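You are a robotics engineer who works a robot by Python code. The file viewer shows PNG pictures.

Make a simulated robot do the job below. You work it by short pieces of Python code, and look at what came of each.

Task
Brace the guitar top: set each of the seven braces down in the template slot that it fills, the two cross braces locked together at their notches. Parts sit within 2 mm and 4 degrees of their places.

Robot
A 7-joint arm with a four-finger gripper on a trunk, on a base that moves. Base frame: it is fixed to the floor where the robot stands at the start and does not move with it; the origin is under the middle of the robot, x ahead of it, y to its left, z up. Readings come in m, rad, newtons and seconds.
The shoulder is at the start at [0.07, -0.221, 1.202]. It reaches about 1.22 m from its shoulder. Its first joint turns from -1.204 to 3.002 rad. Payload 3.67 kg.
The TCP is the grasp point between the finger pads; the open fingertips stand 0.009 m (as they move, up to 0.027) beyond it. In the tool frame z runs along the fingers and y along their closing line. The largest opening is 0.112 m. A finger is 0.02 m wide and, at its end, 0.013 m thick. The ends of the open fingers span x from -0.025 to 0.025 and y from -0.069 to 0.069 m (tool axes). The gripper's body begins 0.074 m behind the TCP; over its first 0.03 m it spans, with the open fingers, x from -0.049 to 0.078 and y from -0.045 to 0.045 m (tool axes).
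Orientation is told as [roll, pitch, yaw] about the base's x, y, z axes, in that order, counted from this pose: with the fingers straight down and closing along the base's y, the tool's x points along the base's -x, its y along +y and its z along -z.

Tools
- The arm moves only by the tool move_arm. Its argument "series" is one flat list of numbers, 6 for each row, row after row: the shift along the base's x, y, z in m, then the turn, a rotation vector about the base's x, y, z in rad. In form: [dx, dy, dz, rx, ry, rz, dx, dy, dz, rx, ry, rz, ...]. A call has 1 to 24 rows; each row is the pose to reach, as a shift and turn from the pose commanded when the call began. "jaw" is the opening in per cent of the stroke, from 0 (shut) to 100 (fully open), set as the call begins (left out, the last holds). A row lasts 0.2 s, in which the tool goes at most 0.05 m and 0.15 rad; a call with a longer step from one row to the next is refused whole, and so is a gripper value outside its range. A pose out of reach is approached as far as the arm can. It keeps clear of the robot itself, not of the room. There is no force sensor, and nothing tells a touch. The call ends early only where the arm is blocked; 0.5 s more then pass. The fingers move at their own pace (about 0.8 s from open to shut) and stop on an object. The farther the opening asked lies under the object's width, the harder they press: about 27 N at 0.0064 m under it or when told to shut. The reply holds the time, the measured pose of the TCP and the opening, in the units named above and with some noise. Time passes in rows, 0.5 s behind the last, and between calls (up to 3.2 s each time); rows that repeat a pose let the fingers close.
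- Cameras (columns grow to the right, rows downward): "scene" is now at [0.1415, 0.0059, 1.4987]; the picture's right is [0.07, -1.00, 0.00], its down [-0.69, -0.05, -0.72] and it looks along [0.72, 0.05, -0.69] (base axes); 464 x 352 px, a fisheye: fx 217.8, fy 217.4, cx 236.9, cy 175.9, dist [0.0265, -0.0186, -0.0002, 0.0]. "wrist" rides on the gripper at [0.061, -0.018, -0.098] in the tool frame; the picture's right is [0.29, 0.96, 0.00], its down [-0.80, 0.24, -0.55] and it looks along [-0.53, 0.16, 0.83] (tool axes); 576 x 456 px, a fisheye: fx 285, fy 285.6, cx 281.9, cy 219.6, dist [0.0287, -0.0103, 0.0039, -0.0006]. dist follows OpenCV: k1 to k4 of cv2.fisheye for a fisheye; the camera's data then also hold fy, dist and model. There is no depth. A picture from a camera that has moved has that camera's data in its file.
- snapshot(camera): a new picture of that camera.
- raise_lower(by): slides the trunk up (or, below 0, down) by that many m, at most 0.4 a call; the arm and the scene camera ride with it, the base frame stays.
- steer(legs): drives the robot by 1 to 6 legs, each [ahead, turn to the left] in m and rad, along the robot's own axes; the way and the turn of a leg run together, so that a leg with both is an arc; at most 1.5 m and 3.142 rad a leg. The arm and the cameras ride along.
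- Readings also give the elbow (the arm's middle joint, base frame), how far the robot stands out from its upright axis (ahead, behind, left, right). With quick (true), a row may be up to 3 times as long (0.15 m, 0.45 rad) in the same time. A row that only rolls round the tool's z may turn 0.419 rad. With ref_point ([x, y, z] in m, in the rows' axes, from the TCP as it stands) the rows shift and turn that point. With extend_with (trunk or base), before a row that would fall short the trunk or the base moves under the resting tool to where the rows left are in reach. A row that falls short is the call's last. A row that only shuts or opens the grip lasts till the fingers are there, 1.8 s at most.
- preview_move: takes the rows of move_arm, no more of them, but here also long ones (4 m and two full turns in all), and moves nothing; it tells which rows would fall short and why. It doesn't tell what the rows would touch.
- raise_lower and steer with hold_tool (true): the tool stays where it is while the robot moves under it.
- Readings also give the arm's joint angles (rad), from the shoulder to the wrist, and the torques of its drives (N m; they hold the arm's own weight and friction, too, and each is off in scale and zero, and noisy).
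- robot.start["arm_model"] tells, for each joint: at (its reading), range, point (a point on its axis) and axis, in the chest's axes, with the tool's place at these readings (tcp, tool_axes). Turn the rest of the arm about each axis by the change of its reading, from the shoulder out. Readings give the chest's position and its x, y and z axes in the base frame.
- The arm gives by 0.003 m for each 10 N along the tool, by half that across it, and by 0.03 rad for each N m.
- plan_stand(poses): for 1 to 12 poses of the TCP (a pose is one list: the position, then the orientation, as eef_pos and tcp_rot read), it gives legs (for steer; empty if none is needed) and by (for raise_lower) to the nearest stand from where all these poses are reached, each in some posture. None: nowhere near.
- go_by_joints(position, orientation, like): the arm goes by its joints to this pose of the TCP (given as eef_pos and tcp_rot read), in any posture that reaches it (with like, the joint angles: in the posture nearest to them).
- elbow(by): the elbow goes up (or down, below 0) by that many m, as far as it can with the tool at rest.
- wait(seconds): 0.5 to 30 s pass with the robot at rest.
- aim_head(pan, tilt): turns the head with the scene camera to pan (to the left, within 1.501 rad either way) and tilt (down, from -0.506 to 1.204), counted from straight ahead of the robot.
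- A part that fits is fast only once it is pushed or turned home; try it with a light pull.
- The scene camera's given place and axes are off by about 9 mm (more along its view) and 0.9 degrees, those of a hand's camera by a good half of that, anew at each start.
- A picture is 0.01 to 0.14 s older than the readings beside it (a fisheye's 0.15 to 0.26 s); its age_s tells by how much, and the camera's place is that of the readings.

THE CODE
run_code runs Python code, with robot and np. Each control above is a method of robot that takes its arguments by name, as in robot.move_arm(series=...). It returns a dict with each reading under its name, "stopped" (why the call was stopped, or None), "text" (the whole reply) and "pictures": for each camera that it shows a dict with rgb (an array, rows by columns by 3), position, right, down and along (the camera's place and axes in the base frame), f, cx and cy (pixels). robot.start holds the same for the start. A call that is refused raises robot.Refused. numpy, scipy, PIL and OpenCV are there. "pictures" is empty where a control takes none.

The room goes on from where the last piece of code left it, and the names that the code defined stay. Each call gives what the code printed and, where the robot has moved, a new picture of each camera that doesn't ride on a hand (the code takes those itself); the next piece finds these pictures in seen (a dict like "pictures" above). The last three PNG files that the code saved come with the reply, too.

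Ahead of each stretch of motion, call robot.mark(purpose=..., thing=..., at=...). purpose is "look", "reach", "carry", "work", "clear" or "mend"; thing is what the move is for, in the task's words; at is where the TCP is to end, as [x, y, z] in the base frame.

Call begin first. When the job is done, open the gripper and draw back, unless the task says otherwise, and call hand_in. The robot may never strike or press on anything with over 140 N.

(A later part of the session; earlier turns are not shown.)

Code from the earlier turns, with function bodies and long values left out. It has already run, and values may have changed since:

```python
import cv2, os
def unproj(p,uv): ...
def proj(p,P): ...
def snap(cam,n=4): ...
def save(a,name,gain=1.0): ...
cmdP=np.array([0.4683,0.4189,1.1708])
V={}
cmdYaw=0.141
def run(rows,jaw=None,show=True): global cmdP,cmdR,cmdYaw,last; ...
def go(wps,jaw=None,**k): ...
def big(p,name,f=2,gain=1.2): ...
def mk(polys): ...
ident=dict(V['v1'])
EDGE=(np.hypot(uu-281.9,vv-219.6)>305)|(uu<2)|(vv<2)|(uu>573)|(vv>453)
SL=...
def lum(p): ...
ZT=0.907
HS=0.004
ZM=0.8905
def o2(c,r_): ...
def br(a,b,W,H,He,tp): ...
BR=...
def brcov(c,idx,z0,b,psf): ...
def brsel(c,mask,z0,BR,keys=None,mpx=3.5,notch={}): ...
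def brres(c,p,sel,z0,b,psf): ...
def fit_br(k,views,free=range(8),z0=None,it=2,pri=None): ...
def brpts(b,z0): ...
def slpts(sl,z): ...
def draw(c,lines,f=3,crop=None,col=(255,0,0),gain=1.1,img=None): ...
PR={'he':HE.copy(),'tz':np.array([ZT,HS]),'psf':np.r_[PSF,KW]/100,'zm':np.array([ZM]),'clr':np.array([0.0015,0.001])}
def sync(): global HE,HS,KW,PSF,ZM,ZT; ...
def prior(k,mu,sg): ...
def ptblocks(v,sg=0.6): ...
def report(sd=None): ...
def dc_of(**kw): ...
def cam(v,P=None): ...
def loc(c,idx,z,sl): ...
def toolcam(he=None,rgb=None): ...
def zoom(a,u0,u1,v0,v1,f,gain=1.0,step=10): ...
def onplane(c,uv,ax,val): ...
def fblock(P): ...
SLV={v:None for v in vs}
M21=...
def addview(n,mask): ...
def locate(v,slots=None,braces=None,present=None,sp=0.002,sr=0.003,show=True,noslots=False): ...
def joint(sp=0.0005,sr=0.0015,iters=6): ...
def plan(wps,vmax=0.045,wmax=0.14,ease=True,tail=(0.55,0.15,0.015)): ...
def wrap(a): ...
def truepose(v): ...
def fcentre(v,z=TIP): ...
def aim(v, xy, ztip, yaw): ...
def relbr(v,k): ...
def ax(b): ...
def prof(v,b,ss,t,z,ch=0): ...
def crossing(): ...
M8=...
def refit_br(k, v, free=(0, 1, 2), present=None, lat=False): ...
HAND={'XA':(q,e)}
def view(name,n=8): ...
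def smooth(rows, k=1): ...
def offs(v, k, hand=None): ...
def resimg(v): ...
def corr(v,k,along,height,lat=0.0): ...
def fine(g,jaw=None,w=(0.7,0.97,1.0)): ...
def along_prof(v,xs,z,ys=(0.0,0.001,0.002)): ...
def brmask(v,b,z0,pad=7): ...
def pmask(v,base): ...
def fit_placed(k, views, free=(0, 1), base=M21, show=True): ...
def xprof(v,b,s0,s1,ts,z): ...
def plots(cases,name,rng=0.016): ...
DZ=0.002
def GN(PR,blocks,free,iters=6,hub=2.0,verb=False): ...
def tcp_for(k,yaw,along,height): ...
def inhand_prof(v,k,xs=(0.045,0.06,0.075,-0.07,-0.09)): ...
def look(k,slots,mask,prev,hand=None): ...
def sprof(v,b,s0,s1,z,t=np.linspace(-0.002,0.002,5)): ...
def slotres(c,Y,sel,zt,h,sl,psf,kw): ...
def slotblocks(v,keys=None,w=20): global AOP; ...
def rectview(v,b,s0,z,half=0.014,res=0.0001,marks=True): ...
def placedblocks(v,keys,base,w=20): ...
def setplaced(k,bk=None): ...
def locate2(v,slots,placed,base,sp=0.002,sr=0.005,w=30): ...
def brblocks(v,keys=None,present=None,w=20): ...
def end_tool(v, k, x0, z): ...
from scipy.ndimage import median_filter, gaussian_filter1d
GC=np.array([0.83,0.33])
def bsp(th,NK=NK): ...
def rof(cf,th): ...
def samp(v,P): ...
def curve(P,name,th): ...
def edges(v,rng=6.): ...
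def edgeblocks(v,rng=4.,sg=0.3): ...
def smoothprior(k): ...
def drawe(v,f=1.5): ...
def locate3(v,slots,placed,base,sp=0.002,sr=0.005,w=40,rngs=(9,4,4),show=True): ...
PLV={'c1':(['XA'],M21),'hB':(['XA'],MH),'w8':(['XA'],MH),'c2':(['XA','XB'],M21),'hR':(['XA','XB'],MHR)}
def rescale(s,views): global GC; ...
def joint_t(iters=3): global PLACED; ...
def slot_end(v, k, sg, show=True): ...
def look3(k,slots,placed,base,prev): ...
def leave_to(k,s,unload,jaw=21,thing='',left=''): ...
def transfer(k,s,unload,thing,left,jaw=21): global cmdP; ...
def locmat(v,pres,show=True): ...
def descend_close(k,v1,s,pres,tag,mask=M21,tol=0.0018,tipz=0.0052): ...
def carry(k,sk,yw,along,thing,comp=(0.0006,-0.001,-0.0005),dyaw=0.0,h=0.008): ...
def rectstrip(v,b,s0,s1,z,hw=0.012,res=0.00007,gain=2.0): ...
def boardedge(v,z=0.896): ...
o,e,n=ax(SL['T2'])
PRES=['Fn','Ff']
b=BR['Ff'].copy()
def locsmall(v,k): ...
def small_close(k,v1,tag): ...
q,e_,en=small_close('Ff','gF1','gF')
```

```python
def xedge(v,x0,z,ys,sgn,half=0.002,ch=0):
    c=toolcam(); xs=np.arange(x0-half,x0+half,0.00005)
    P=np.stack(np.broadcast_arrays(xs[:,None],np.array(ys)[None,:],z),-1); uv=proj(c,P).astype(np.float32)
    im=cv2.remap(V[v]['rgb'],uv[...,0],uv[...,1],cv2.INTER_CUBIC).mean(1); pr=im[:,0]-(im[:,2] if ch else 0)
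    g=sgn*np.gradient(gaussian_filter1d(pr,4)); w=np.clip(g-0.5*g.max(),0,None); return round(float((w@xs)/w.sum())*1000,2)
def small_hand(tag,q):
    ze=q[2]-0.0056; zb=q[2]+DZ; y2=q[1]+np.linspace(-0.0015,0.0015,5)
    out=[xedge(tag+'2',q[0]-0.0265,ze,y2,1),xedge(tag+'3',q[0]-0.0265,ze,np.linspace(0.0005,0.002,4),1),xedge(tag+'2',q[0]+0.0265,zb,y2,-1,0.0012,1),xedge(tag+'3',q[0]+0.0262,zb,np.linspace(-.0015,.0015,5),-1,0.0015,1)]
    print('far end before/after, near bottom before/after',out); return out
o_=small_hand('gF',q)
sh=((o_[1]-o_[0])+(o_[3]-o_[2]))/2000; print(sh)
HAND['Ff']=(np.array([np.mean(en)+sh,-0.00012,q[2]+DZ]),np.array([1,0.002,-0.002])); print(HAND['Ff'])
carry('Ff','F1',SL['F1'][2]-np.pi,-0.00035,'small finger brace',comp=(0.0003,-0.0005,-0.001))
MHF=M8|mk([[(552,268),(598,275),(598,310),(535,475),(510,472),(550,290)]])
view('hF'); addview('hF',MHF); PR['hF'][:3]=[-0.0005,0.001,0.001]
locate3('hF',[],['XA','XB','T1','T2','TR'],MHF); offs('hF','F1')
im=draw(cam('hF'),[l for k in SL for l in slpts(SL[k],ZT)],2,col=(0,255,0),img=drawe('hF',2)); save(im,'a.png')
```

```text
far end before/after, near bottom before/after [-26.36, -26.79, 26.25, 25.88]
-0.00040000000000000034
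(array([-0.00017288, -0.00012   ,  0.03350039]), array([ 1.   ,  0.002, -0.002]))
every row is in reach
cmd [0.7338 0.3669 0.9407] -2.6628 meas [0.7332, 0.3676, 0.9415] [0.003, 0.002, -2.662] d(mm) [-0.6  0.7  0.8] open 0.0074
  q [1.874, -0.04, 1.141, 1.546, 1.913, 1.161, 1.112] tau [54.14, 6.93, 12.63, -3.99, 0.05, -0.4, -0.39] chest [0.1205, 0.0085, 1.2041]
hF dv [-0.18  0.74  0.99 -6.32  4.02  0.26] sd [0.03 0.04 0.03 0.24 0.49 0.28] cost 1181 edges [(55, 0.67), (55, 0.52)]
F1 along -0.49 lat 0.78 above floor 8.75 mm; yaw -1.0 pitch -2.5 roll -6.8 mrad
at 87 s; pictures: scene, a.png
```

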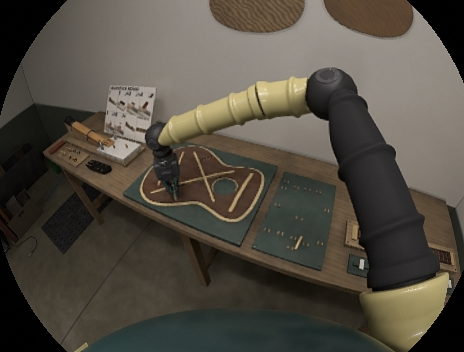

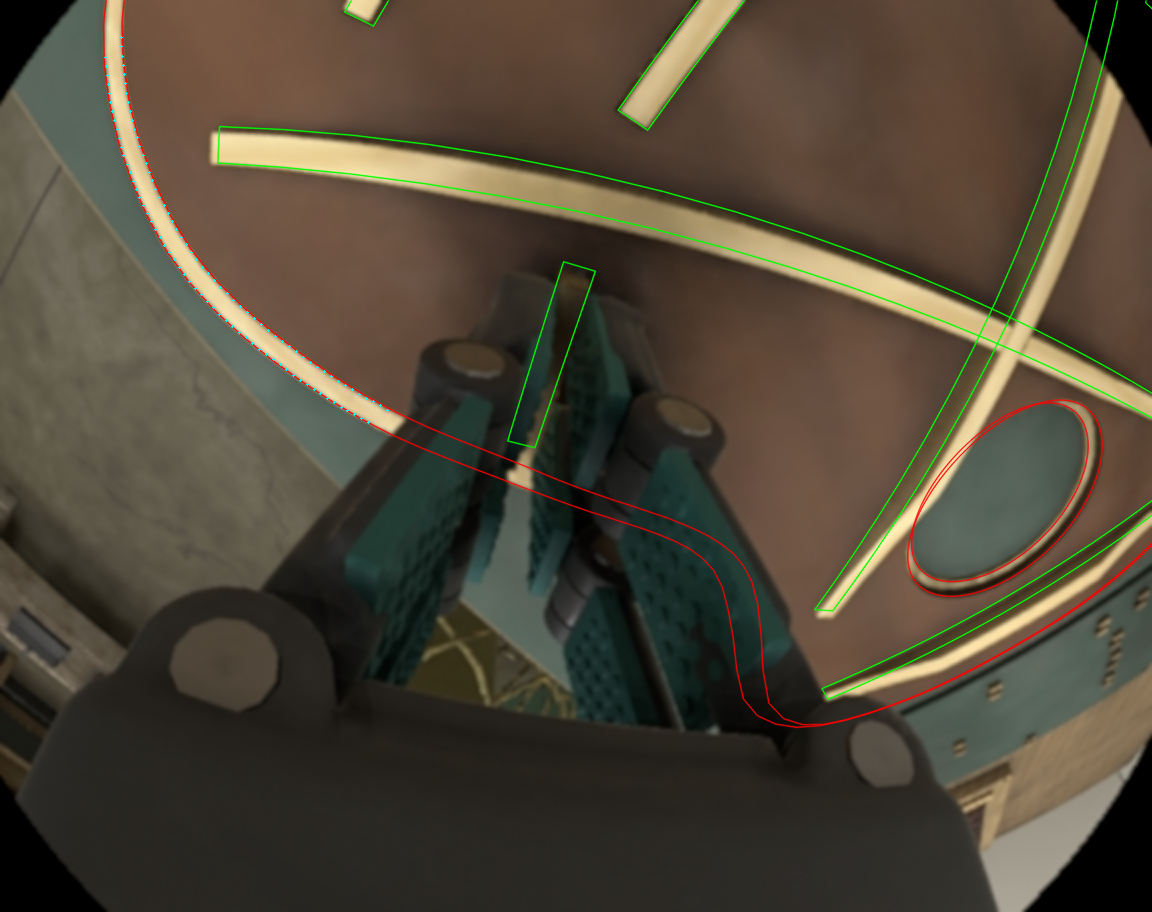

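```python
V['hF']['rgb']=snap('wrist',24)['rgb']; V['hF']['Y']=lum(V['hF'])
SLV['hF']=[]; PLV['hF']=(['XA','XB','T1','T2','TR'],MHF)
joint_t(4); print(np.round(PR['hF']*1000,1)); f=offs('hF','F1'); locate3('hF',[],['XA','XB','T1','T2','TR'],MHF,rngs=(4,)); offs('hF','F1')
L=SL['F1'][3]/2
save(np.hstack([rectstrip('hF',SL['F1'],L-0.02,L+0.012,ZT,hw=0.012,res=0.00004,gain=3.0),rectstrip('h1',SL['F1'],L-0.02,L+0.012,ZT,hw=0.012,res=0.00004,gain=1.2)]),'a.png')
```

```text
cost 13729.375716319175 ZT [0.90525 0.00505]
 slot XA [0.8143 0.323 ] -57.68 [346.19   9.29]
 slot XB [0.8669 0.3006] 32.41 [316.13   9.08]
 slot T1 [0.8916 0.4176] 11.84 [206.54   8.02]
 slot T2 [0.8468 0.4736] 11.11 [162.86   7.94]
 slot F1 [0.7335 0.3676] 27.44 [53.72  8.01]
 slot F2 [0.9711 0.3142] -52.91 [53.99  7.9 ]
 slot TR [0.8047 0.1265] -12.72 [211.03  14.27]
 placed XA along -1.06 lat -0.33 yaw -0.9 [346.32   8.32  11.5    1.71  77.7 ]
 placed XB along -1.85 lat 0.07 yaw -1.2 [316.     8.54  11.05   0.7   75.4 ]
 placed TR along -0.99 lat 1.74 yaw 2.3 [210.83  14.51  11.66   0.8   60.75]
 placed T1 along 0.01 lat 0.33 yaw 3.7 [205.81   7.25  10.04   2.59  61.41]
 placed T2 along 0.58 lat -0.39 yaw 0.1 [162.11   7.2   10.12   2.61  48.96]
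[ 0.2  0.1  1.1 -1.   6.3 -0.4]
F1 along -0.38 lat 0.20 above floor 8.86 mm; yaw -1.7 pitch -2.1 roll -1.0 mrad
hF dv [ 0.19  0.05  1.07 -1.05  6.44 -0.34] sd [0.03 0.04 0.03 0.24 0.47 0.26] cost 593 edges [(55, 0.14), (56, 0.15), (6, 0.1)]
F1 along -0.38 lat 0.19 above floor 8.86 mm; yaw -1.7 pitch -2.2 roll -1.0 mrad
at 87 s; pictures: a.png
```

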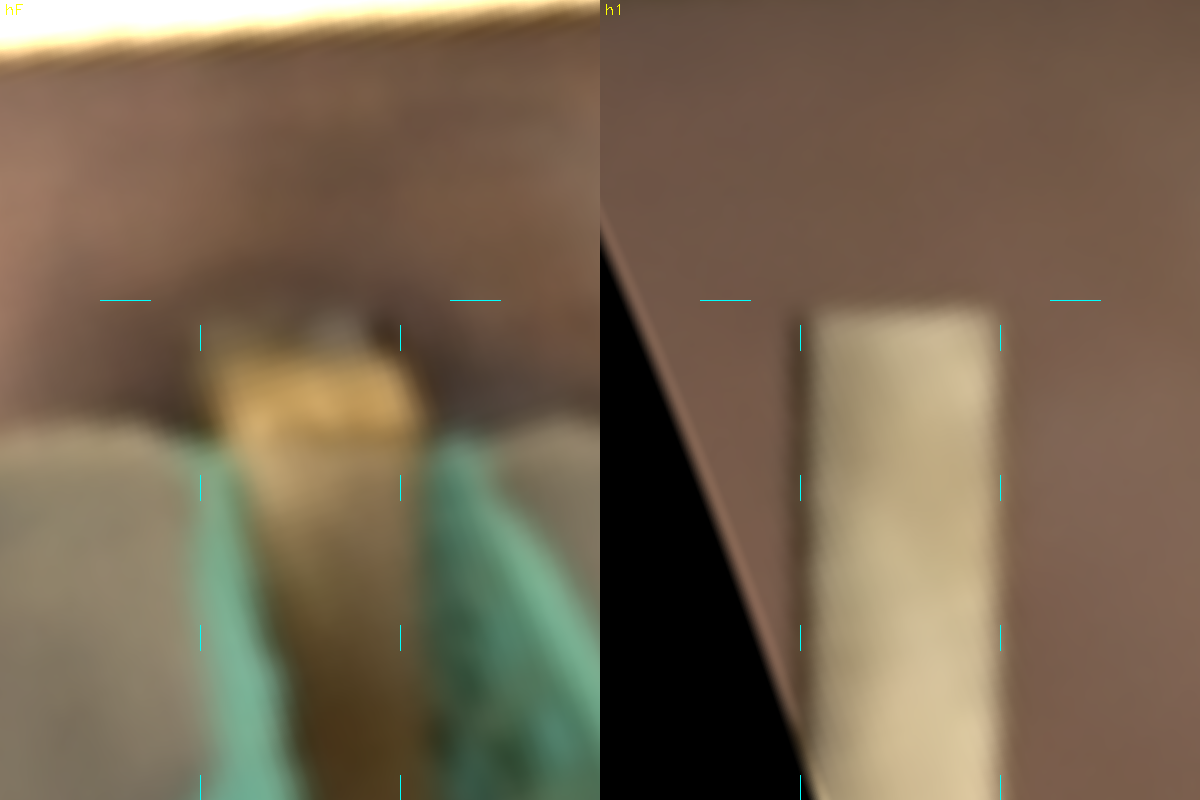

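```python
ALLP=['XA','XB','T1','T2','TR']
a=np.r_[cmdP,cmdYaw]
run([a+[0,0,-0.002,0],a+[0,0,-0.0042,0],a+[0,0,-0.005,0],a+[0,0,-0.005,0]])
v=look3('F1',[],ALLP,MHF,'hF')
```

```text
cmd [0.7338 0.3669 0.9357] -2.6628 meas [0.7338, 0.3675, 0.9404] [0.001, 0.002, -2.662] d(mm) [0.  0.6 4.7] open 0.0074
  q [1.873, -0.038, 1.141, 1.546, 1.911, 1.159, 1.11] tau [47.41, 4.48, 10.3, -2.92, 0.05, -0.35, -0.55] chest [0.1201, 0.0081, 1.2042]
w19 dv [-0.17 -0.48  0.49 -1.76  5.15 -0.53] sd [0.03 0.04 0.03 0.24 0.47 0.27] cost 605 edges [(54, 0.16), (55, 0.13)]
F1 along -0.43 lat -0.45 above floor 7.18 mm; yaw -1.8 pitch -1.4 roll -0.2 mrad
   ends lat [-0.4 -0.5] ends height [7.22 7.14]
at 88 s; pictures: scene
```

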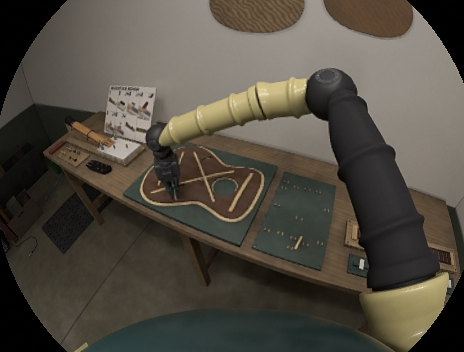

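```python
o,e,n=ax(SL['F1'])
robot.mark(purpose='mend',thing='small finger brace',at=[float(cmdP[0]),float(cmdP[1]),0.9345])
a=np.r_[cmdP,cmdYaw]; c_=np.r_[0.0008*n,0]
run([a+0.3*c_+[0,0,0.0032,0],a+0.8*c_+[0,0,0.003,0],a+c_+[0,0,0.0025,0],a+c_+[0,0,0.0022,0]])
v=look3('F1',[],ALLP,MHF,v)
```

```text
cmd [0.7334 0.3676 0.9379] -2.6628 meas [0.734, 0.3677, 0.9399] [0.003, 0.003, -2.662] d(mm) [0.6 0.1 2. ] open 0.0074
  q [1.873, -0.04, 1.14, 1.548, 1.909, 1.155, 1.114] tau [52.87, 6.3, 13.02, -2.83, 0.41, -0.01, -0.47] chest [0.1208, 0.0086, 1.204]
w20 dv [-0.25  0.45 -0.29 -1.64  7.06 -0.46] sd [0.03 0.04 0.03 0.24 0.47 0.27] cost 603 edges [(53, 0.17), (55, 0.13)]
F1 along 0.18 lat 0.46 above floor 5.90 mm; yaw -1.8 pitch -2.0 roll -1.2 mrad
   ends lat [0.51 0.42] ends height [5.95 5.84]
at 89 s; pictures: scene
```

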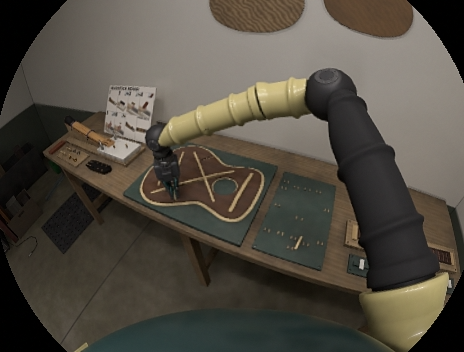

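```python
robot.mark(purpose='carry',thing='small finger brace',at=[float(cmdP[0]),float(cmdP[1]),0.935])
a=np.r_[cmdP,cmdYaw]; c_=np.r_[-0.0001*n-0.0002*e,0]
run([a+c_+[0,0,-0.002,0],a+c_+[0,0,-0.0045,0],a+c_+[0,0,-0.005,0]])
v=look3('F1',[],ALLP,MHF,v); save(zoom(V[v]['rgb'],230,340,110,280,6,2.0),'a.png')
```

```text
cmd [0.7333 0.3675 0.9329] -2.6628 meas [0.7336, 0.3691, 0.9346] [0.003, 0.002, -2.662] d(mm) [0.3 1.6 1.7] open 0.0074
  q [1.868, -0.042, 1.136, 1.546, 1.906, 1.154, 1.114] tau [51.6, 5.53, 12.27, -4.23, 0.05, -0.34, -0.4] chest [0.1206, 0.0084, 1.2041]
w21 dv [-0.27 -1.17  0.4   0.17  4.19 -0.21] sd [0.03 0.03 0.03 0.24 0.45 0.25] cost 674 edges [(52, 0.18), (55, 0.17)]
F1 along -0.21 lat 0.46 above floor 1.29 mm; yaw -1.5 pitch 0.4 roll -0.9 mrad
   ends lat [0.5  0.42] ends height [1.28 1.3 ]
at 90 s; pictures: scene, a.png
```

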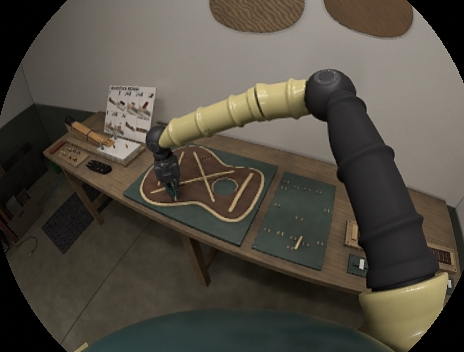

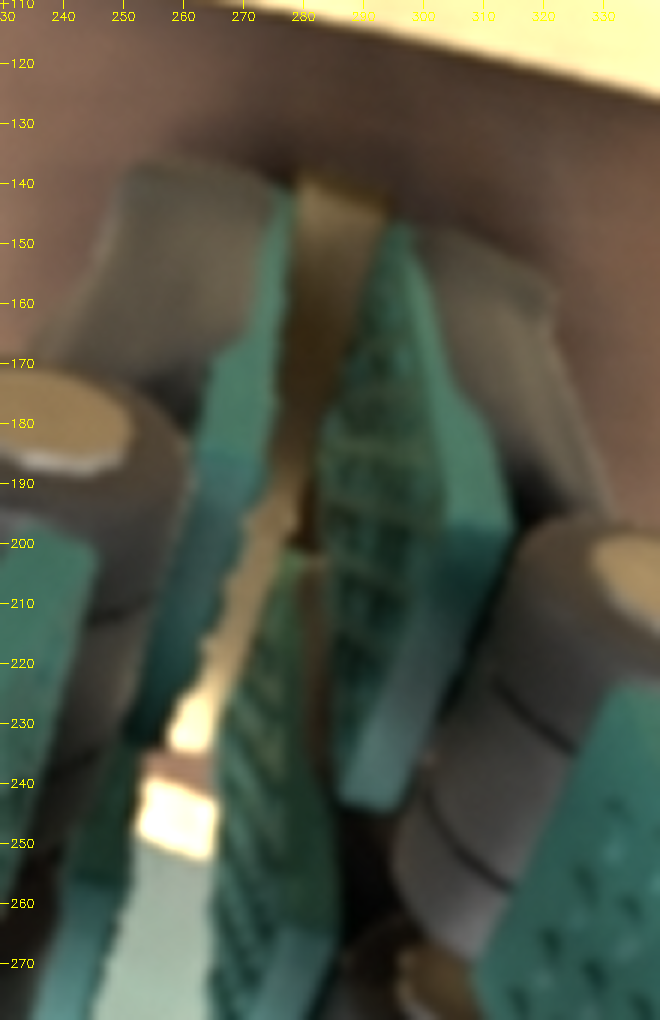

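```python
setplaced('F1','Fn'); PR['pF1'][:2]-=0.0003*e[:2]
b=BR['Fn']; 
print(robot.preview_move(series=[float(x) for x in np.r_[np.r_[b[:2],0.965]-cmdP,0,0,wrap(b[2]-np.pi-cmdYaw),np.r_[b[:2],0.922]-cmdP,0,0,wrap(b[2]-np.pi-cmdYaw)]])['text'])
transfer('Fn',0.0,0.0012,'small finger brace','small finger brace')
view('gN1'); addview('gN1',M21); PR['gN1'][:]=[0.0005,0.001,-0.001,0.004,0.001,0.001]
locsmall('gN1','Fn'); relbr('gN1','Fn')
save(draw(cam('gN1'),brpts(BR['Fn'],ZM),2),'a.png')
```

```text
every row is in reach
cmd [ 0.6242 -0.0881  0.942 ] -3.5171 meas [0.6253, -0.0887, 0.9434] [-0.006, 0.001, 2.767] d(mm) [ 1.1 -0.6  1.4] open 0.0235
  q [2.222, 0.777, 0.735, 2.426, 1.632, 1.012, 1.957] tau [37.3, -11.11, 9.94, 0.1, 0.04, -0.28, -0.39] chest [0.119, 0.0089, 1.2012]
gN1 dv [-0.53  0.65 -1.    4.    1.    1.59] cost 227 [54.4   7.28 11.86  5.61 16.54]
Fn bottom centre in tool (mm) [-0.4   0.72 52.4 ] dir y,z (mrad) [ 2.5 -1.4]
at 93 s; pictures: scene, a.png
```

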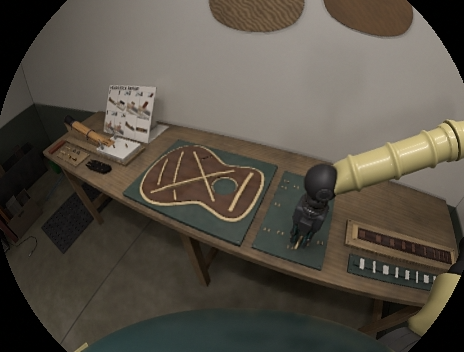

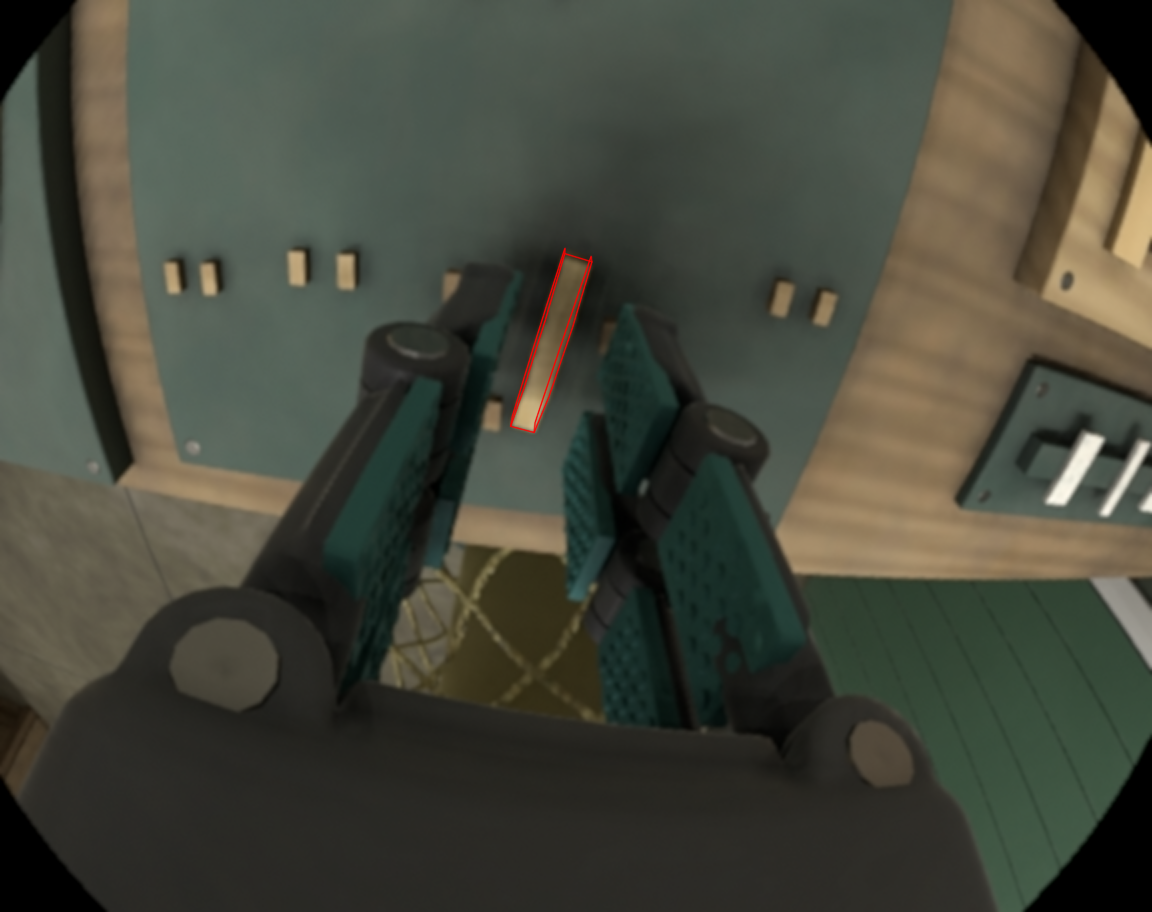

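```python
q,e_,en=small_close('Fn','gN1','gN')
o_=small_hand('gN',q)
```

```text
cmd [ 0.6237 -0.0884  0.9216] -3.5197 meas [0.6238, -0.0894, 0.9224] [-0.004, 0.001, 2.767] d(mm) [ 0.1 -1.   0.8] open 0.0235
  q [2.189, 0.764, 0.717, 2.423, 1.581, 0.99, 1.983] tau [38.71, -9.73, 9.31, 1.93, -0.11, -0.37, -0.47] chest [0.1189, 0.0087, 1.2012]
gN2 dv [-0.09  2.16 -1.    4.    1.   -0.03] cost 450 [55.45  7.06 11.86  5.61 16.54]
Fn bottom centre in tool (mm) [ 0.85  0.83 31.4 ] dir y,z (mrad) [ 0.9 -1.4]
cmd [ 0.6237 -0.0884  0.9216] -3.5197 meas [0.6235, -0.0897, 0.9238] [-0.006, -0.001, 2.767] d(mm) [-0.2 -1.3  2.2] open 0.0073
  q [2.19, 0.766, 0.717, 2.423, 1.585, 0.99, 1.981] tau [35.86, -10.22, 9.26, 1.22, -0.02, -0.17, -0.56] chest [0.1189, 0.009, 1.2013]
ends before [ 26.61 -26.45] after 27.47207127638521
far end before/after, near bottom before/after [-26.5, -25.89, 26.77, 26.55]
at 95 s; pictures: scene, b.png, a.png
```

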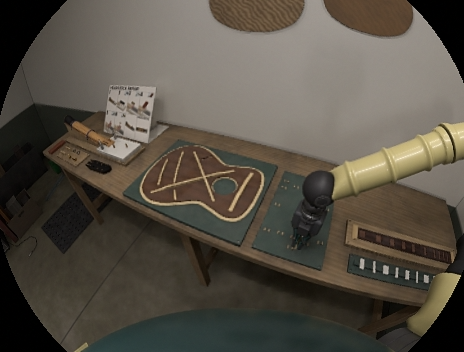

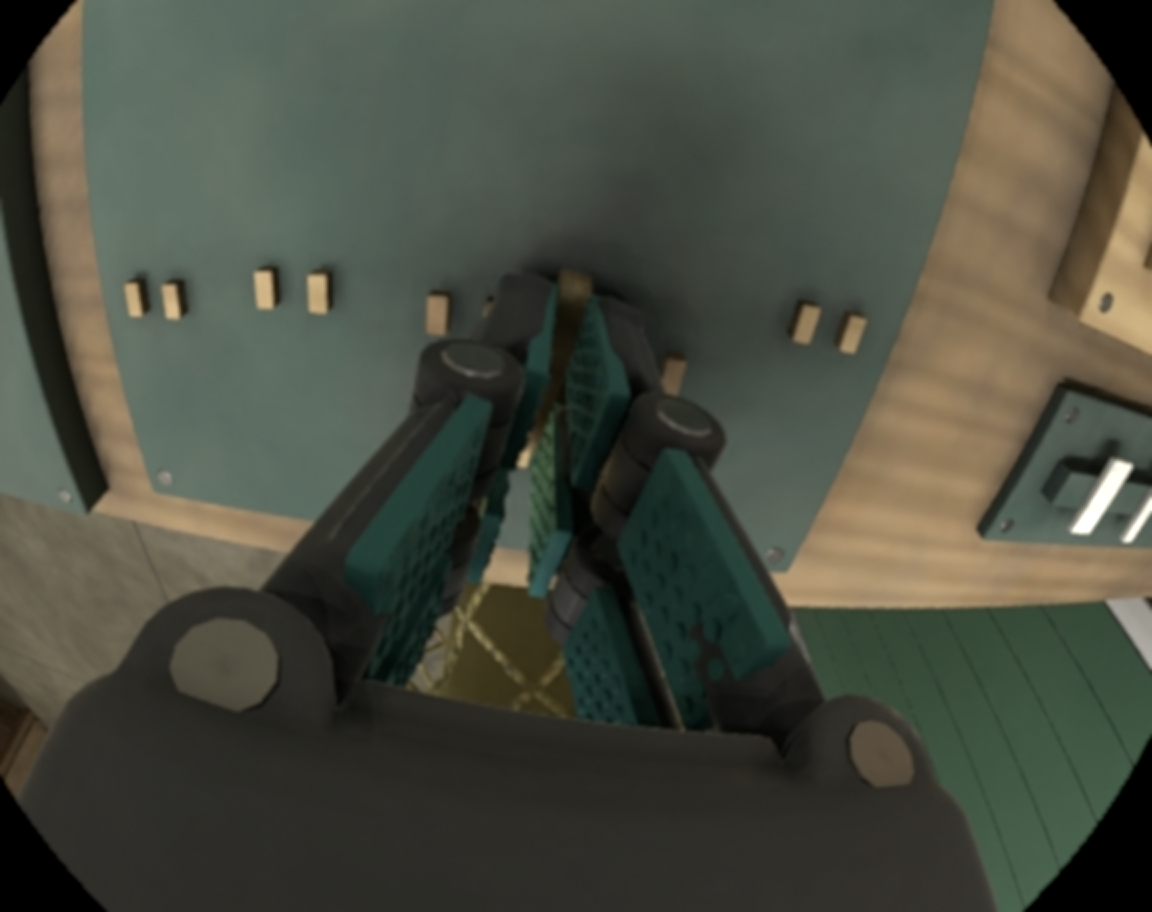

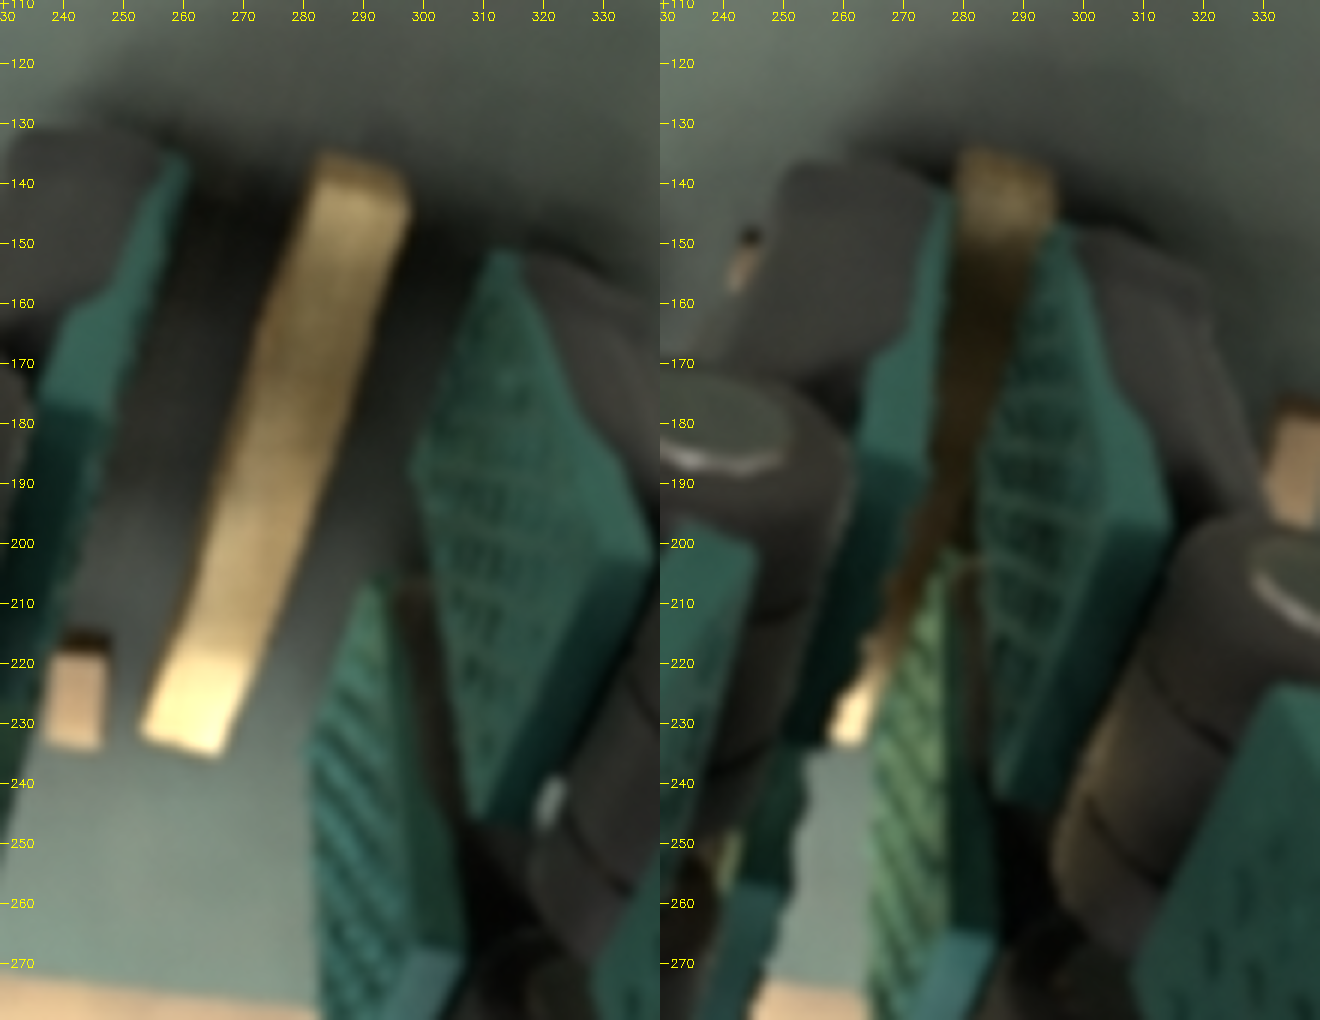

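```python
HAND['Fn']=(np.array([-0.00003,-0.00012,0.0350]),np.array([1,0.002,-0.002]))
carry('Fn','F2',SL['F2'][2]-np.pi,0.00005,'small finger brace',comp=(0.0002,-0.0003,-0.001))
view('hN',20); addview('hN',MHF); PR['hN'][:3]=[-0.0003,0.0003,0.001]
ALLP=['XA','XB','T1','T2','F1']
locate3('hN',[],ALLP,MHF); offs('hN','F2')
im=draw(cam('hN'),[l for k in SL for l in slpts(SL[k],ZT)],2,col=(0,255,0),img=drawe('hN',2)); save(im,'a.png')
L=SL['F2'][3]/2
save(np.hstack([rectstrip('hN',SL['F2'],L-0.02,L+0.012,ZT,hw=0.012,res=0.00004,gain=3.0),rectstrip('hB',SL['F2'],L-0.02,L+0.012,ZT,hw=0.012,res=0.00004,gain=1.5)]),'b.png')
```

```text
every row is in reach
cmd [0.9712 0.3138 0.9422] -4.065 meas [0.9715, 0.3138, 0.9431] [0.001, -0.002, 2.218] d(mm) [0.3 0.  0.9] open 0.0073
  q [1.803, -0.058, 1.007, 1.005, 2.103, 1.241, 1.97] tau [63.23, 4.3, 9.99, -6.82, -0.08, -0.4, -0.37] chest [0.1209, 0.0085, 1.2024]
hN dv [-0.29 -2.37  0.35 13.69  8.2  -3.36] sd [0.08 0.1  0.04 0.73 0.62 0.5 ] cost 716 edges [(42, 0.13), (51, 0.18), (8, 0.45), (8, 0.4)]
F2 along 1.64 lat -1.45 above floor 8.25 mm; yaw -5.5 pitch -15.9 roll 0.7 mrad
at 99 s; pictures: scene, a.png, b.png
```

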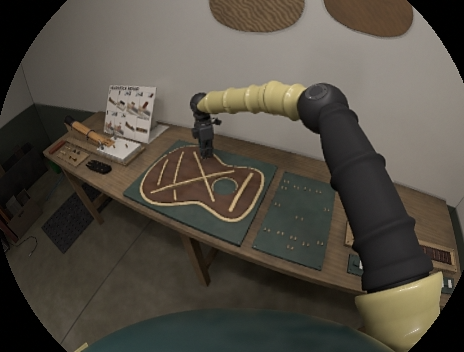

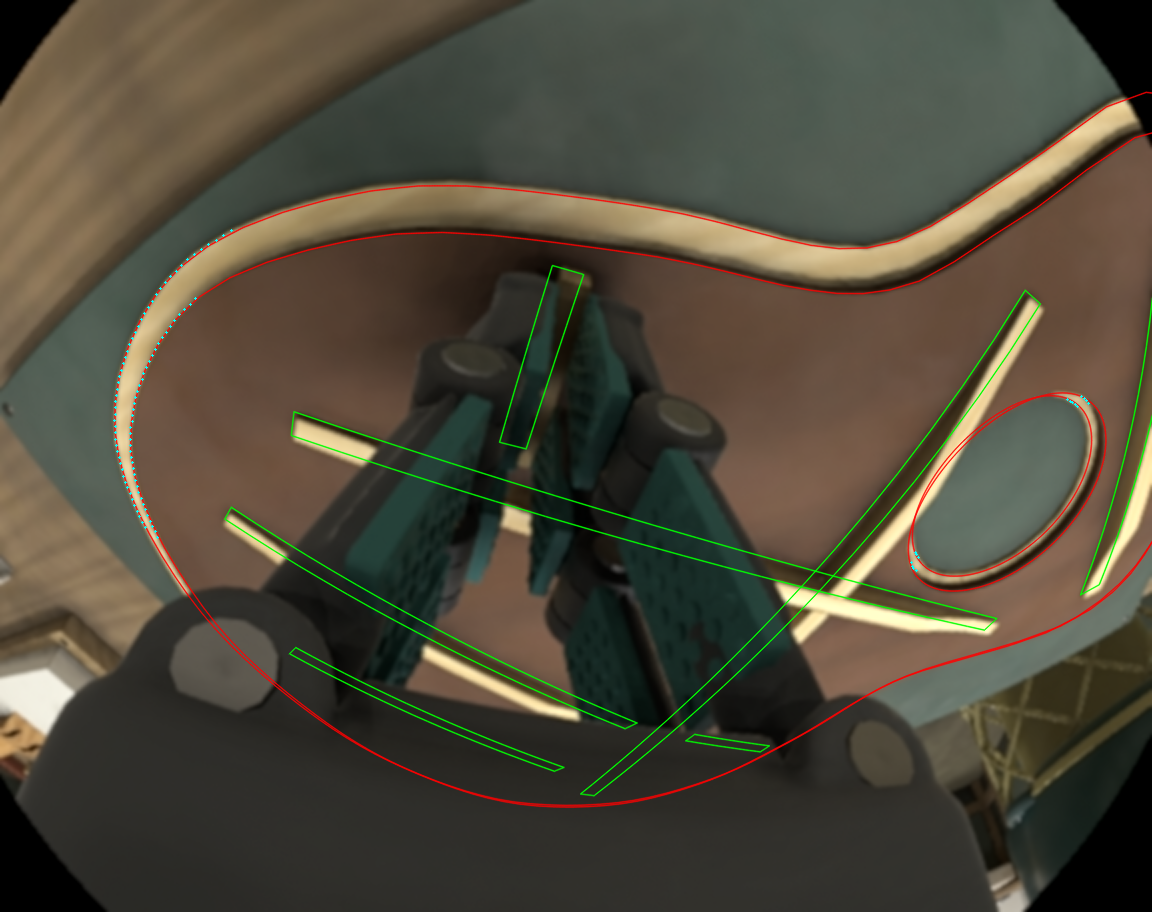

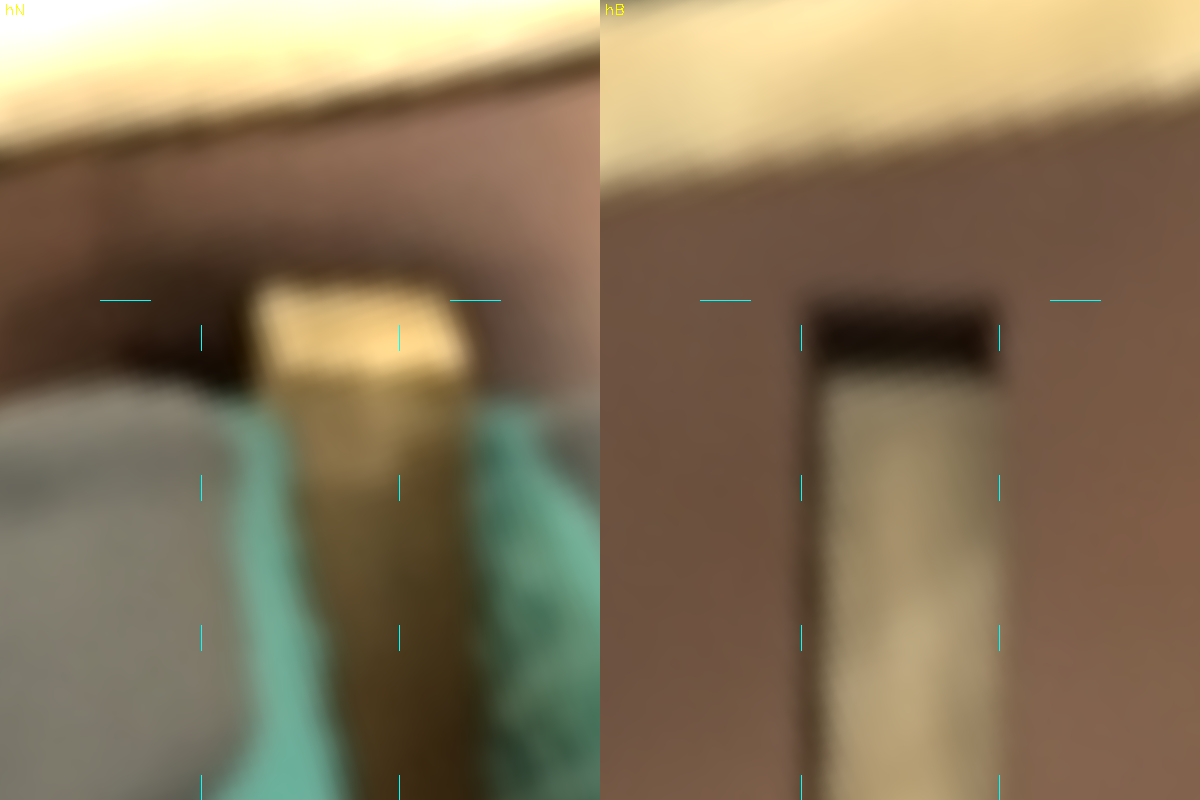

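```python
def edges(v,rng=6.):
    out={}; c=cam(v); Y=V[v]['Y'].astype(np.float32); bad=(V[v]['mask']|EDGE).astype(np.uint8)
    for name,other,sgn,N in (('c1r','c2r',1,520),('c2r','c1r',-1,520),('h1','h2',-1,130),('h2','h1',1,130)):
        th=np.arange(N)/N*2*np.pi; P=curve(PR,name,th); Tn=curve(PR,name,th+1e-3)-P; Tn/=np.linalg.norm(Tn,axis=1)[:,None]
        Nn=np.stack([Tn[:,1],-Tn[:,0],0*Tn[:,0]],1)
        k=((P-c['position'])*Nn).sum(1)/(c['position'][2]-P[:,2]); ko=k*(1 if name[0]=='c' else -1)
        low=(ko<0) if name in('c1r','h1') else np.ones(N,bool); P[:,2]=ZT-HS*low
        uv=proj(c,P); tu=proj(c,P+Tn*1e-4)-uv; tl=np.linalg.norm(tu,axis=1); tu/=tl[:,None]; nu=np.stack([tu[:,1],-tu[:,0]],1)
        du=proj(c,P+Nn*1e-4)-uv; ppm=(du*nu).sum(1); nu*=np.sign(ppm)[:,None]; ppm=np.abs(ppm)/1e-4
        Po=curve(PR,other,th); Po[:,2]=np.where(ko<0,ZT-HS,Po[:,2]); wid=np.abs(((proj(c,Po)-uv)*nu).sum(1))
        ts=np.arange(-rng-2,rng+2.01,0.25); Q=(uv[:,None]+ts[None,:,None]*nu[:,None]).astype(np.float32)
        pr=cv2.remap(Y,Q[...,0],Q[...,1],cv2.INTER_CUBIC); bd=cv2.remap(bad,Q[...,0],Q[...,1],cv2.INTER_NEAREST,borderValue=1).any(1)
        g=sgn*np.gradient(gaussian_filter1d(pr,1.5,axis=1),axis=1)*4; gi=g*(np.abs(ts)<=rng); i=gi.argmax(1); gm=gi.max(1)
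        w=np.clip(g-0.55*gm[:,None],0,None)*(np.abs(ts[None]-ts[i][:,None])<2.2); t=(w@ts)/np.maximum(w.sum(1),1e-9)
        ok=~bd&(gm>11)&(wid>3.5)&((P-c['position'])@c['along']>0)&(np.abs(t)<rng-0.3)&(ppm>450)
        if ok.sum()>5: out[name]=((uv+t[:,None]*nu)[ok],ppm[ok],np.abs((Nn[:,:2]*np.stack([np.cos(th),np.sin(th)],1)).sum(1))[ok],np.minimum(1,np.sqrt(tl[ok]/1e-4*0.0027/4)),low[ok])
    return out
def edgeblocks(v,rng=4.,sg=0.3):
    out=[]
    for name,(uv,ppm,cs,wt,low) in edges(v,rng).items():
        D=unproj(ident,uv)
        def f(P,name=name,D=D,ppm=ppm,cs=cs,wt=wt,low=low):
            c=cam(v,P); Dw=D@np.stack([c['right'],c['down'],c['along']],0); z=P['tz'][0]-P['tz'][1]*low
            X=c['position'][:2]+Dw[:,:2]*((z-c['position'][2])/Dw[:,2])[:,None]
            if name[0]=='c': X=X-GC; r=rof(P[name],np.arctan2(X[:,1],X[:,0]))
            else: X=X-P['hole'][:2]; r=P['hole'][2 if name=='h1' else 3]
            return (np.hypot(X[:,0],X[:,1])-r)*cs*ppm*wt/sg
        out.append((f,[v,'tz',name if name[0]=='c' else 'hole'],True))
    return out
PR['hN']=np.array([-0.0003,0.0003,0.001,0,0.003,0])
locate3('hN',[],ALLP,MHF,w=80); offs('hN','F2')
locate3('hN',[],[],MHF,rngs=(4,4)); offs('hN','F2')
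SLV['hN']=[]; PLV['hN']=(ALLP,MHF); joint_t(3); print(np.round(PR['hN']*1000,1)); offs('hN','F2')
save(np.hstack([rectstrip('hN',SL['F2'],L-0.02,L+0.012,ZT,hw=0.012,res=0.00004,gain=3.0),rectstrip('hB',SL['F2'],L-0.02,L+0.012,ZT,hw=0.012,res=0.00004,gain=1.5)]),'b.png')
```

```text
hN dv [-0.38 -1.02  1.11  2.05  1.84 -0.49] sd [0.04 0.07 0.04 0.63 0.66 0.23] cost 2314 edges [(146, 0.7), (147, 0.19), (26, 0.21), (31, 0.55)]
F2 along 0.97 lat -0.77 above floor 9.00 mm; yaw -2.7 pitch -2.7 roll -1.2 mrad
hN dv [-0.33 -1.04  1.5   0.47  3.1  -0.26] sd [0.06 0.07 0.05 0.69 1.   0.25] cost 2051 edges [(149, 0.61), (148, 0.19), (25, 0.35), (31, 0.27)]
F2 along 1.03 lat -0.80 above floor 9.39 mm; yaw -2.4 pitch -2.2 roll -3.2 mrad
cost 16643.41703976843 ZT [0.90525 0.00509]
 slot XA [0.8145 0.3231] -57.67 [346.24   9.29]
 slot XB [0.867  0.3007] 32.39 [316.2    9.09]
 slot T1 [0.8917 0.4177] 11.84 [206.72   8.03]
 slot T2 [0.8469 0.4738] 11.1 [163.07   7.95]
 slot F1 [0.7335 0.3677] 27.46 [53.92  8.02]
 slot F2 [0.9713 0.3143] -52.9 [54.02  7.91]
 slot TR [0.8048 0.1266] -12.75 [211.11  14.32]
 placed XA along -0.98 lat -0.36 yaw -1.0 [345.61   8.33  11.67   2.04  76.69]
 placed XB along -1.56 lat 0.12 yaw 1.9 [316.06   8.51  11.58   1.52  75.71]
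 placed TR along -0.86 lat 1.03 yaw 4.1 [210.91  14.8   11.95   0.97  60.24]
 placed T1 along -0.19 lat -0.30 yaw 2.2 [205.13   7.33   9.33   1.83  62.25]
 placed T2 along 0.65 lat -0.66 yaw 0.3 [162.04   7.2   10.1    2.65  48.97]
 placed F1 along -0.32 lat -0.08 yaw -0.3 [52.95  7.31  8.81  2.56 16.54]
[-0.4 -1.2  0.9  3.   1.3 -1.9]
F2 along 0.99 lat -1.03 above floor 8.82 mm; yaw -4.3 pitch -3.1 roll -0.2 mrad
at 99 s; pictures: b.png
```

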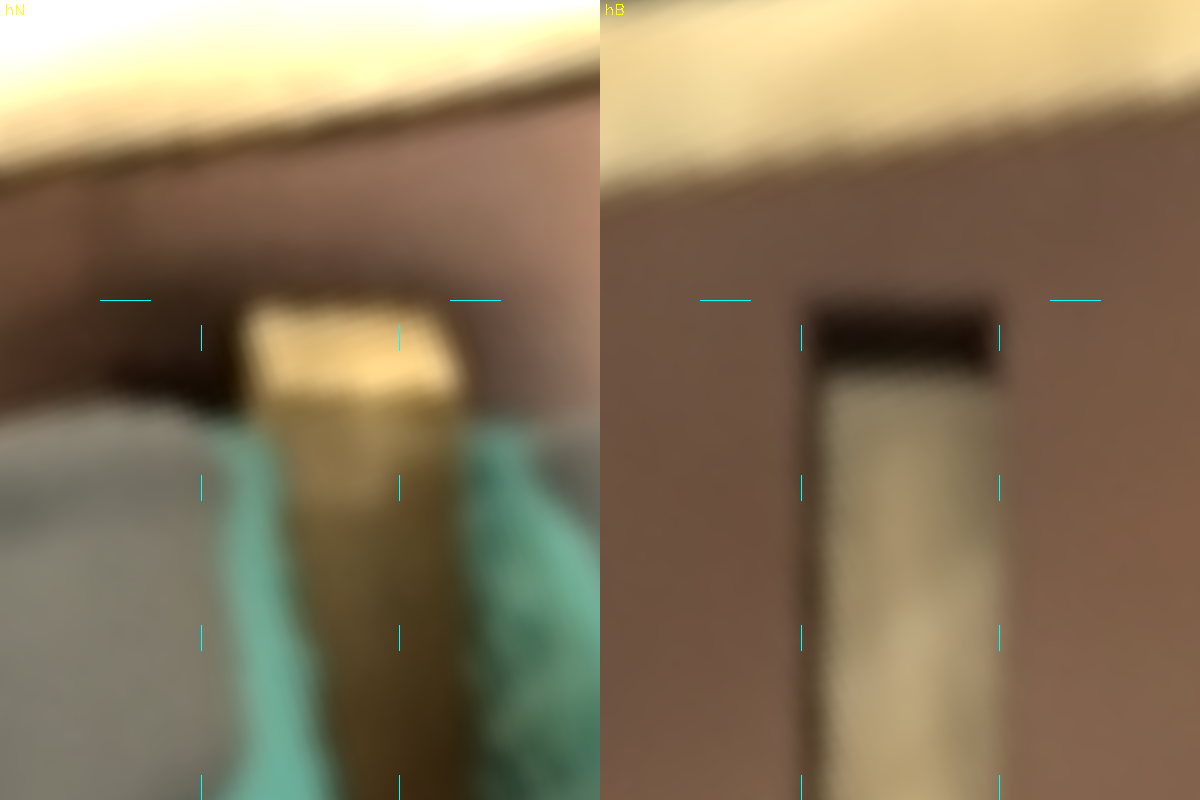

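```python
o,e,n=ax(SL['F2'])
g=np.r_[cmdP+0.0011*n-0.0011*e-np.array([0,0,0.0023]),cmdYaw]
fine(g,w=(0.85,1.0,1.0)); v=look3('F2',[],ALLP,MHF,'hN')
```

```text
cmd [0.9715 0.3153 0.9399] -4.065 meas [0.9704, 0.3148, 0.9401] [0.001, -0.002, 2.218] d(mm) [-1.1 -0.5  0.2] open 0.0073
  q [1.801, -0.061, 1.007, 1.004, 2.103, 1.239, 1.972] tau [63.09, 4.34, 9.85, -7.2, 0.03, -0.4, -0.41] chest [0.1211, 0.0084, 1.2024]
w22 dv [ 0.36 -0.72  1.45  2.7   1.16 -1.59] sd [0.04 0.06 0.03 0.52 0.44 0.21] cost 2006 edges [(148, 0.37), (146, 0.11), (26, 0.17), (31, 0.34)]
F2 along -0.34 lat -0.41 above floor 6.39 mm; yaw -3.9 pitch -2.9 roll -0.3 mrad
   ends lat [-0.31 -0.52] ends height [6.47 6.32]
at 100 s; pictures: scene
```

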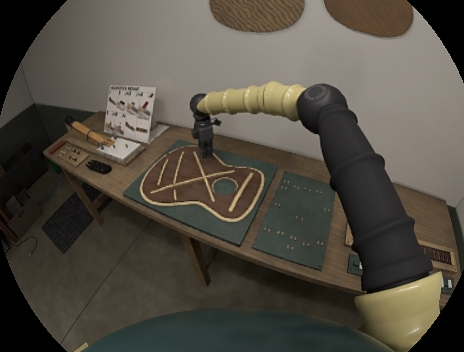

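```python
a=np.r_[cmdP,cmdYaw]; c_=np.r_[0.0007*n+0.0001*e,0]
run([a+0.7*c_+[0,0,-0.0008,0],a+c_+[0,0,-0.002,0],a+c_+[0,0,-0.0033,0],a+c_+[0,0,-0.0036,0]])
v=look3('F2',[],ALLP,MHF,v)
```

```text
cmd [0.9721 0.3157 0.9363] -4.065 meas [0.9716, 0.3155, 0.9385] [0.001, -0.004, 2.218] d(mm) [-0.5 -0.2  2.2] open 0.0073
  q [1.798, -0.061, 1.007, 0.998, 2.103, 1.239, 1.967] tau [60.76, 4.27, 9.3, -7.26, -0.14, -0.54, -0.46] chest [0.1207, 0.0082, 1.2025]
w23 dv [-0.63 -1.21  1.42  2.93  2.1  -0.56] sd [0.04 0.06 0.03 0.51 0.44 0.21] cost 1870 edges [(147, 0.33), (145, 0.12), (25, 0.21), (32, 0.27)]
F2 along -0.48 lat -0.13 above floor 4.76 mm; yaw -2.9 pitch -5.6 roll -0.9 mrad
   ends lat [-0.05 -0.21] ends height [4.91 4.6 ]
at 100 s; pictures: scene
```

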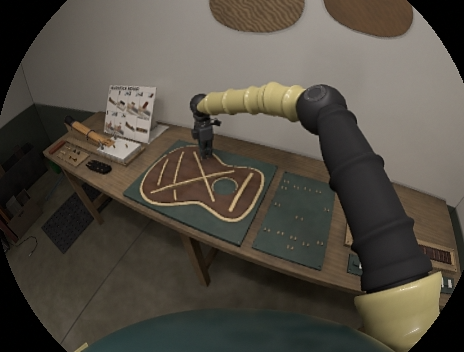

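```python
a=np.r_[cmdP,cmdYaw]; c_=np.r_[0.0003*n+0.0007*e,0]
run([a+0.6*c_+[0,0,0.0003,0],a+c_+[0,0,0.0,0],a+c_+[0,0,-0.0005,0]])
v=look3('F2',[],ALLP,MHF,v)
save(np.hstack([rectstrip(u,SL['F2'],L-0.02,L+0.012,ZT,hw=0.012,res=0.00004,gain=3.0) for u in ('w23',v)]),'b.png')
```

```text
cmd [0.9727 0.3153 0.9358] -4.065 meas [0.9717, 0.3154, 0.9384] [0.004, -0.006, 2.22] d(mm) [-1.   0.1  2.6] open 0.0073
  q [1.796, -0.061, 1.009, 0.997, 2.105, 1.241, 1.963] tau [60.35, 4.32, 8.09, -7.61, -0.42, -0.8, -0.25] chest [0.1205, 0.0082, 1.2024]
w24 dv [-0.67 -1.19  1.29  3.81  0.87 -1.2 ] sd [0.04 0.06 0.03 0.52 0.44 0.21] cost 1782 edges [(143, 0.32), (145, 0.11), (24, 0.2), (31, 0.26)]
F2 along -0.44 lat -0.19 above floor 4.53 mm; yaw -1.5 pitch -7.6 roll -2.4 mrad
   ends lat [-0.15 -0.23] ends height [4.74 4.33]
at 101 s; pictures: scene, b.png
```

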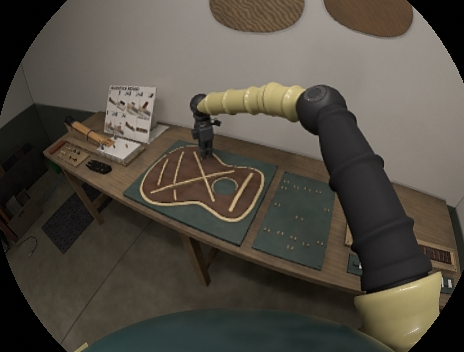

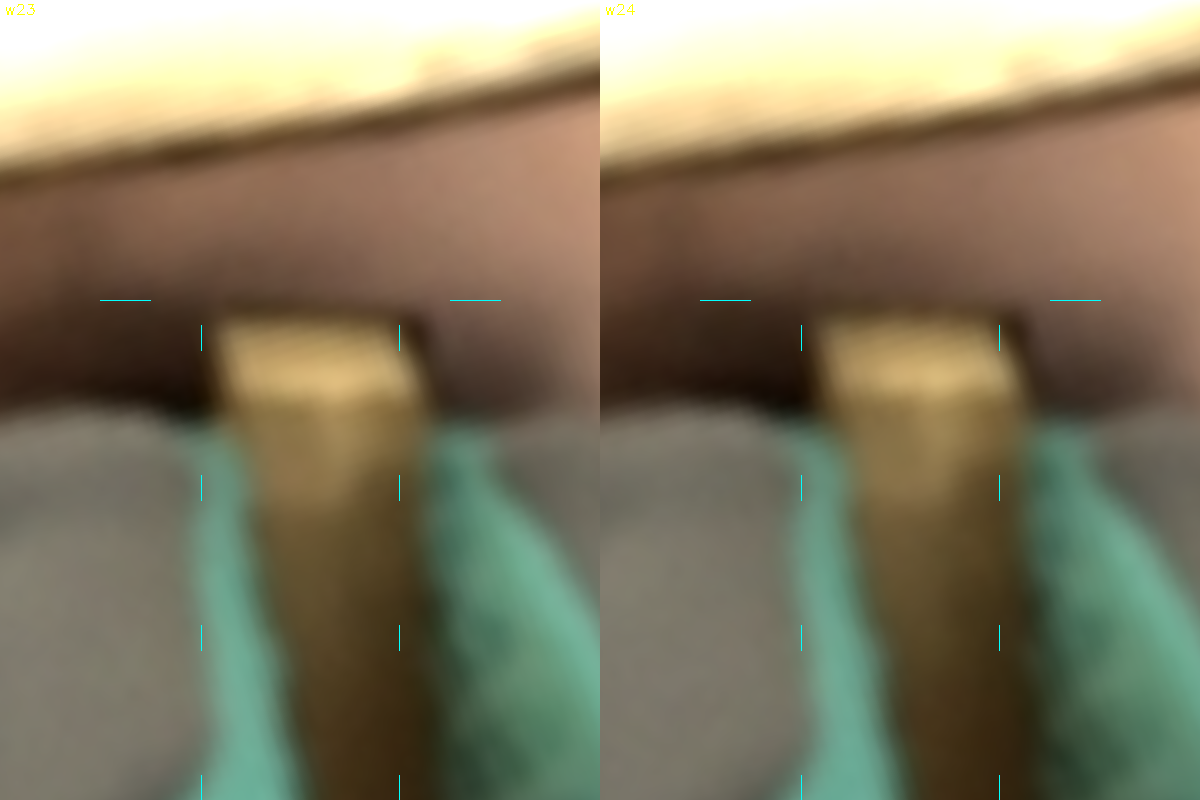

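```python
robot.mark(purpose='mend',thing='small finger brace',at=[float(cmdP[0]),float(cmdP[1]),0.934])
a=np.r_[cmdP,cmdYaw]; c_=np.r_[-0.0013*n-0.0007*e,0]
run([a+0.4*c_+[0,0,0.0018,0],a+0.9*c_+[0,0,0.0016,0],a+c_+[0,0,0.0006,0],a+c_+[0,0,0.0,0]])
vp=v; v=look3('F2',[],ALLP,MHF,v)
save(np.hstack([rectstrip(u,SL['F2'],L-0.02,L+0.012,ZT,hw=0.012,res=0.00004,gain=3.0) for u in (vp,v)]),'b.png')
```

```text
cmd [0.9713 0.3151 0.9358] -4.065 meas [0.9707, 0.3155, 0.9368] [0.004, -0.001, 2.218] d(mm) [-0.6  0.4  1. ] open 0.0073
  q [1.796, -0.063, 1.005, 1.0, 2.101, 1.239, 1.972] tau [63.08, 3.1, 9.95, -7.6, -0.1, -0.71, -0.66] chest [0.1208, 0.0083, 1.2024]
w25 dv [ 0.11 -1.39  1.13  4.1   0.84 -3.55] sd [0.04 0.06 0.03 0.52 0.44 0.21] cost 1862 edges [(144, 0.35), (144, 0.15), (27, 0.16), (31, 0.28)]
F2 along -0.33 lat -0.42 above floor 2.77 mm; yaw -5.9 pitch -2.8 roll -2.2 mrad
   ends lat [-0.26 -0.58] ends height [2.85 2.7 ]
at 102 s; pictures: scene, b.png
```

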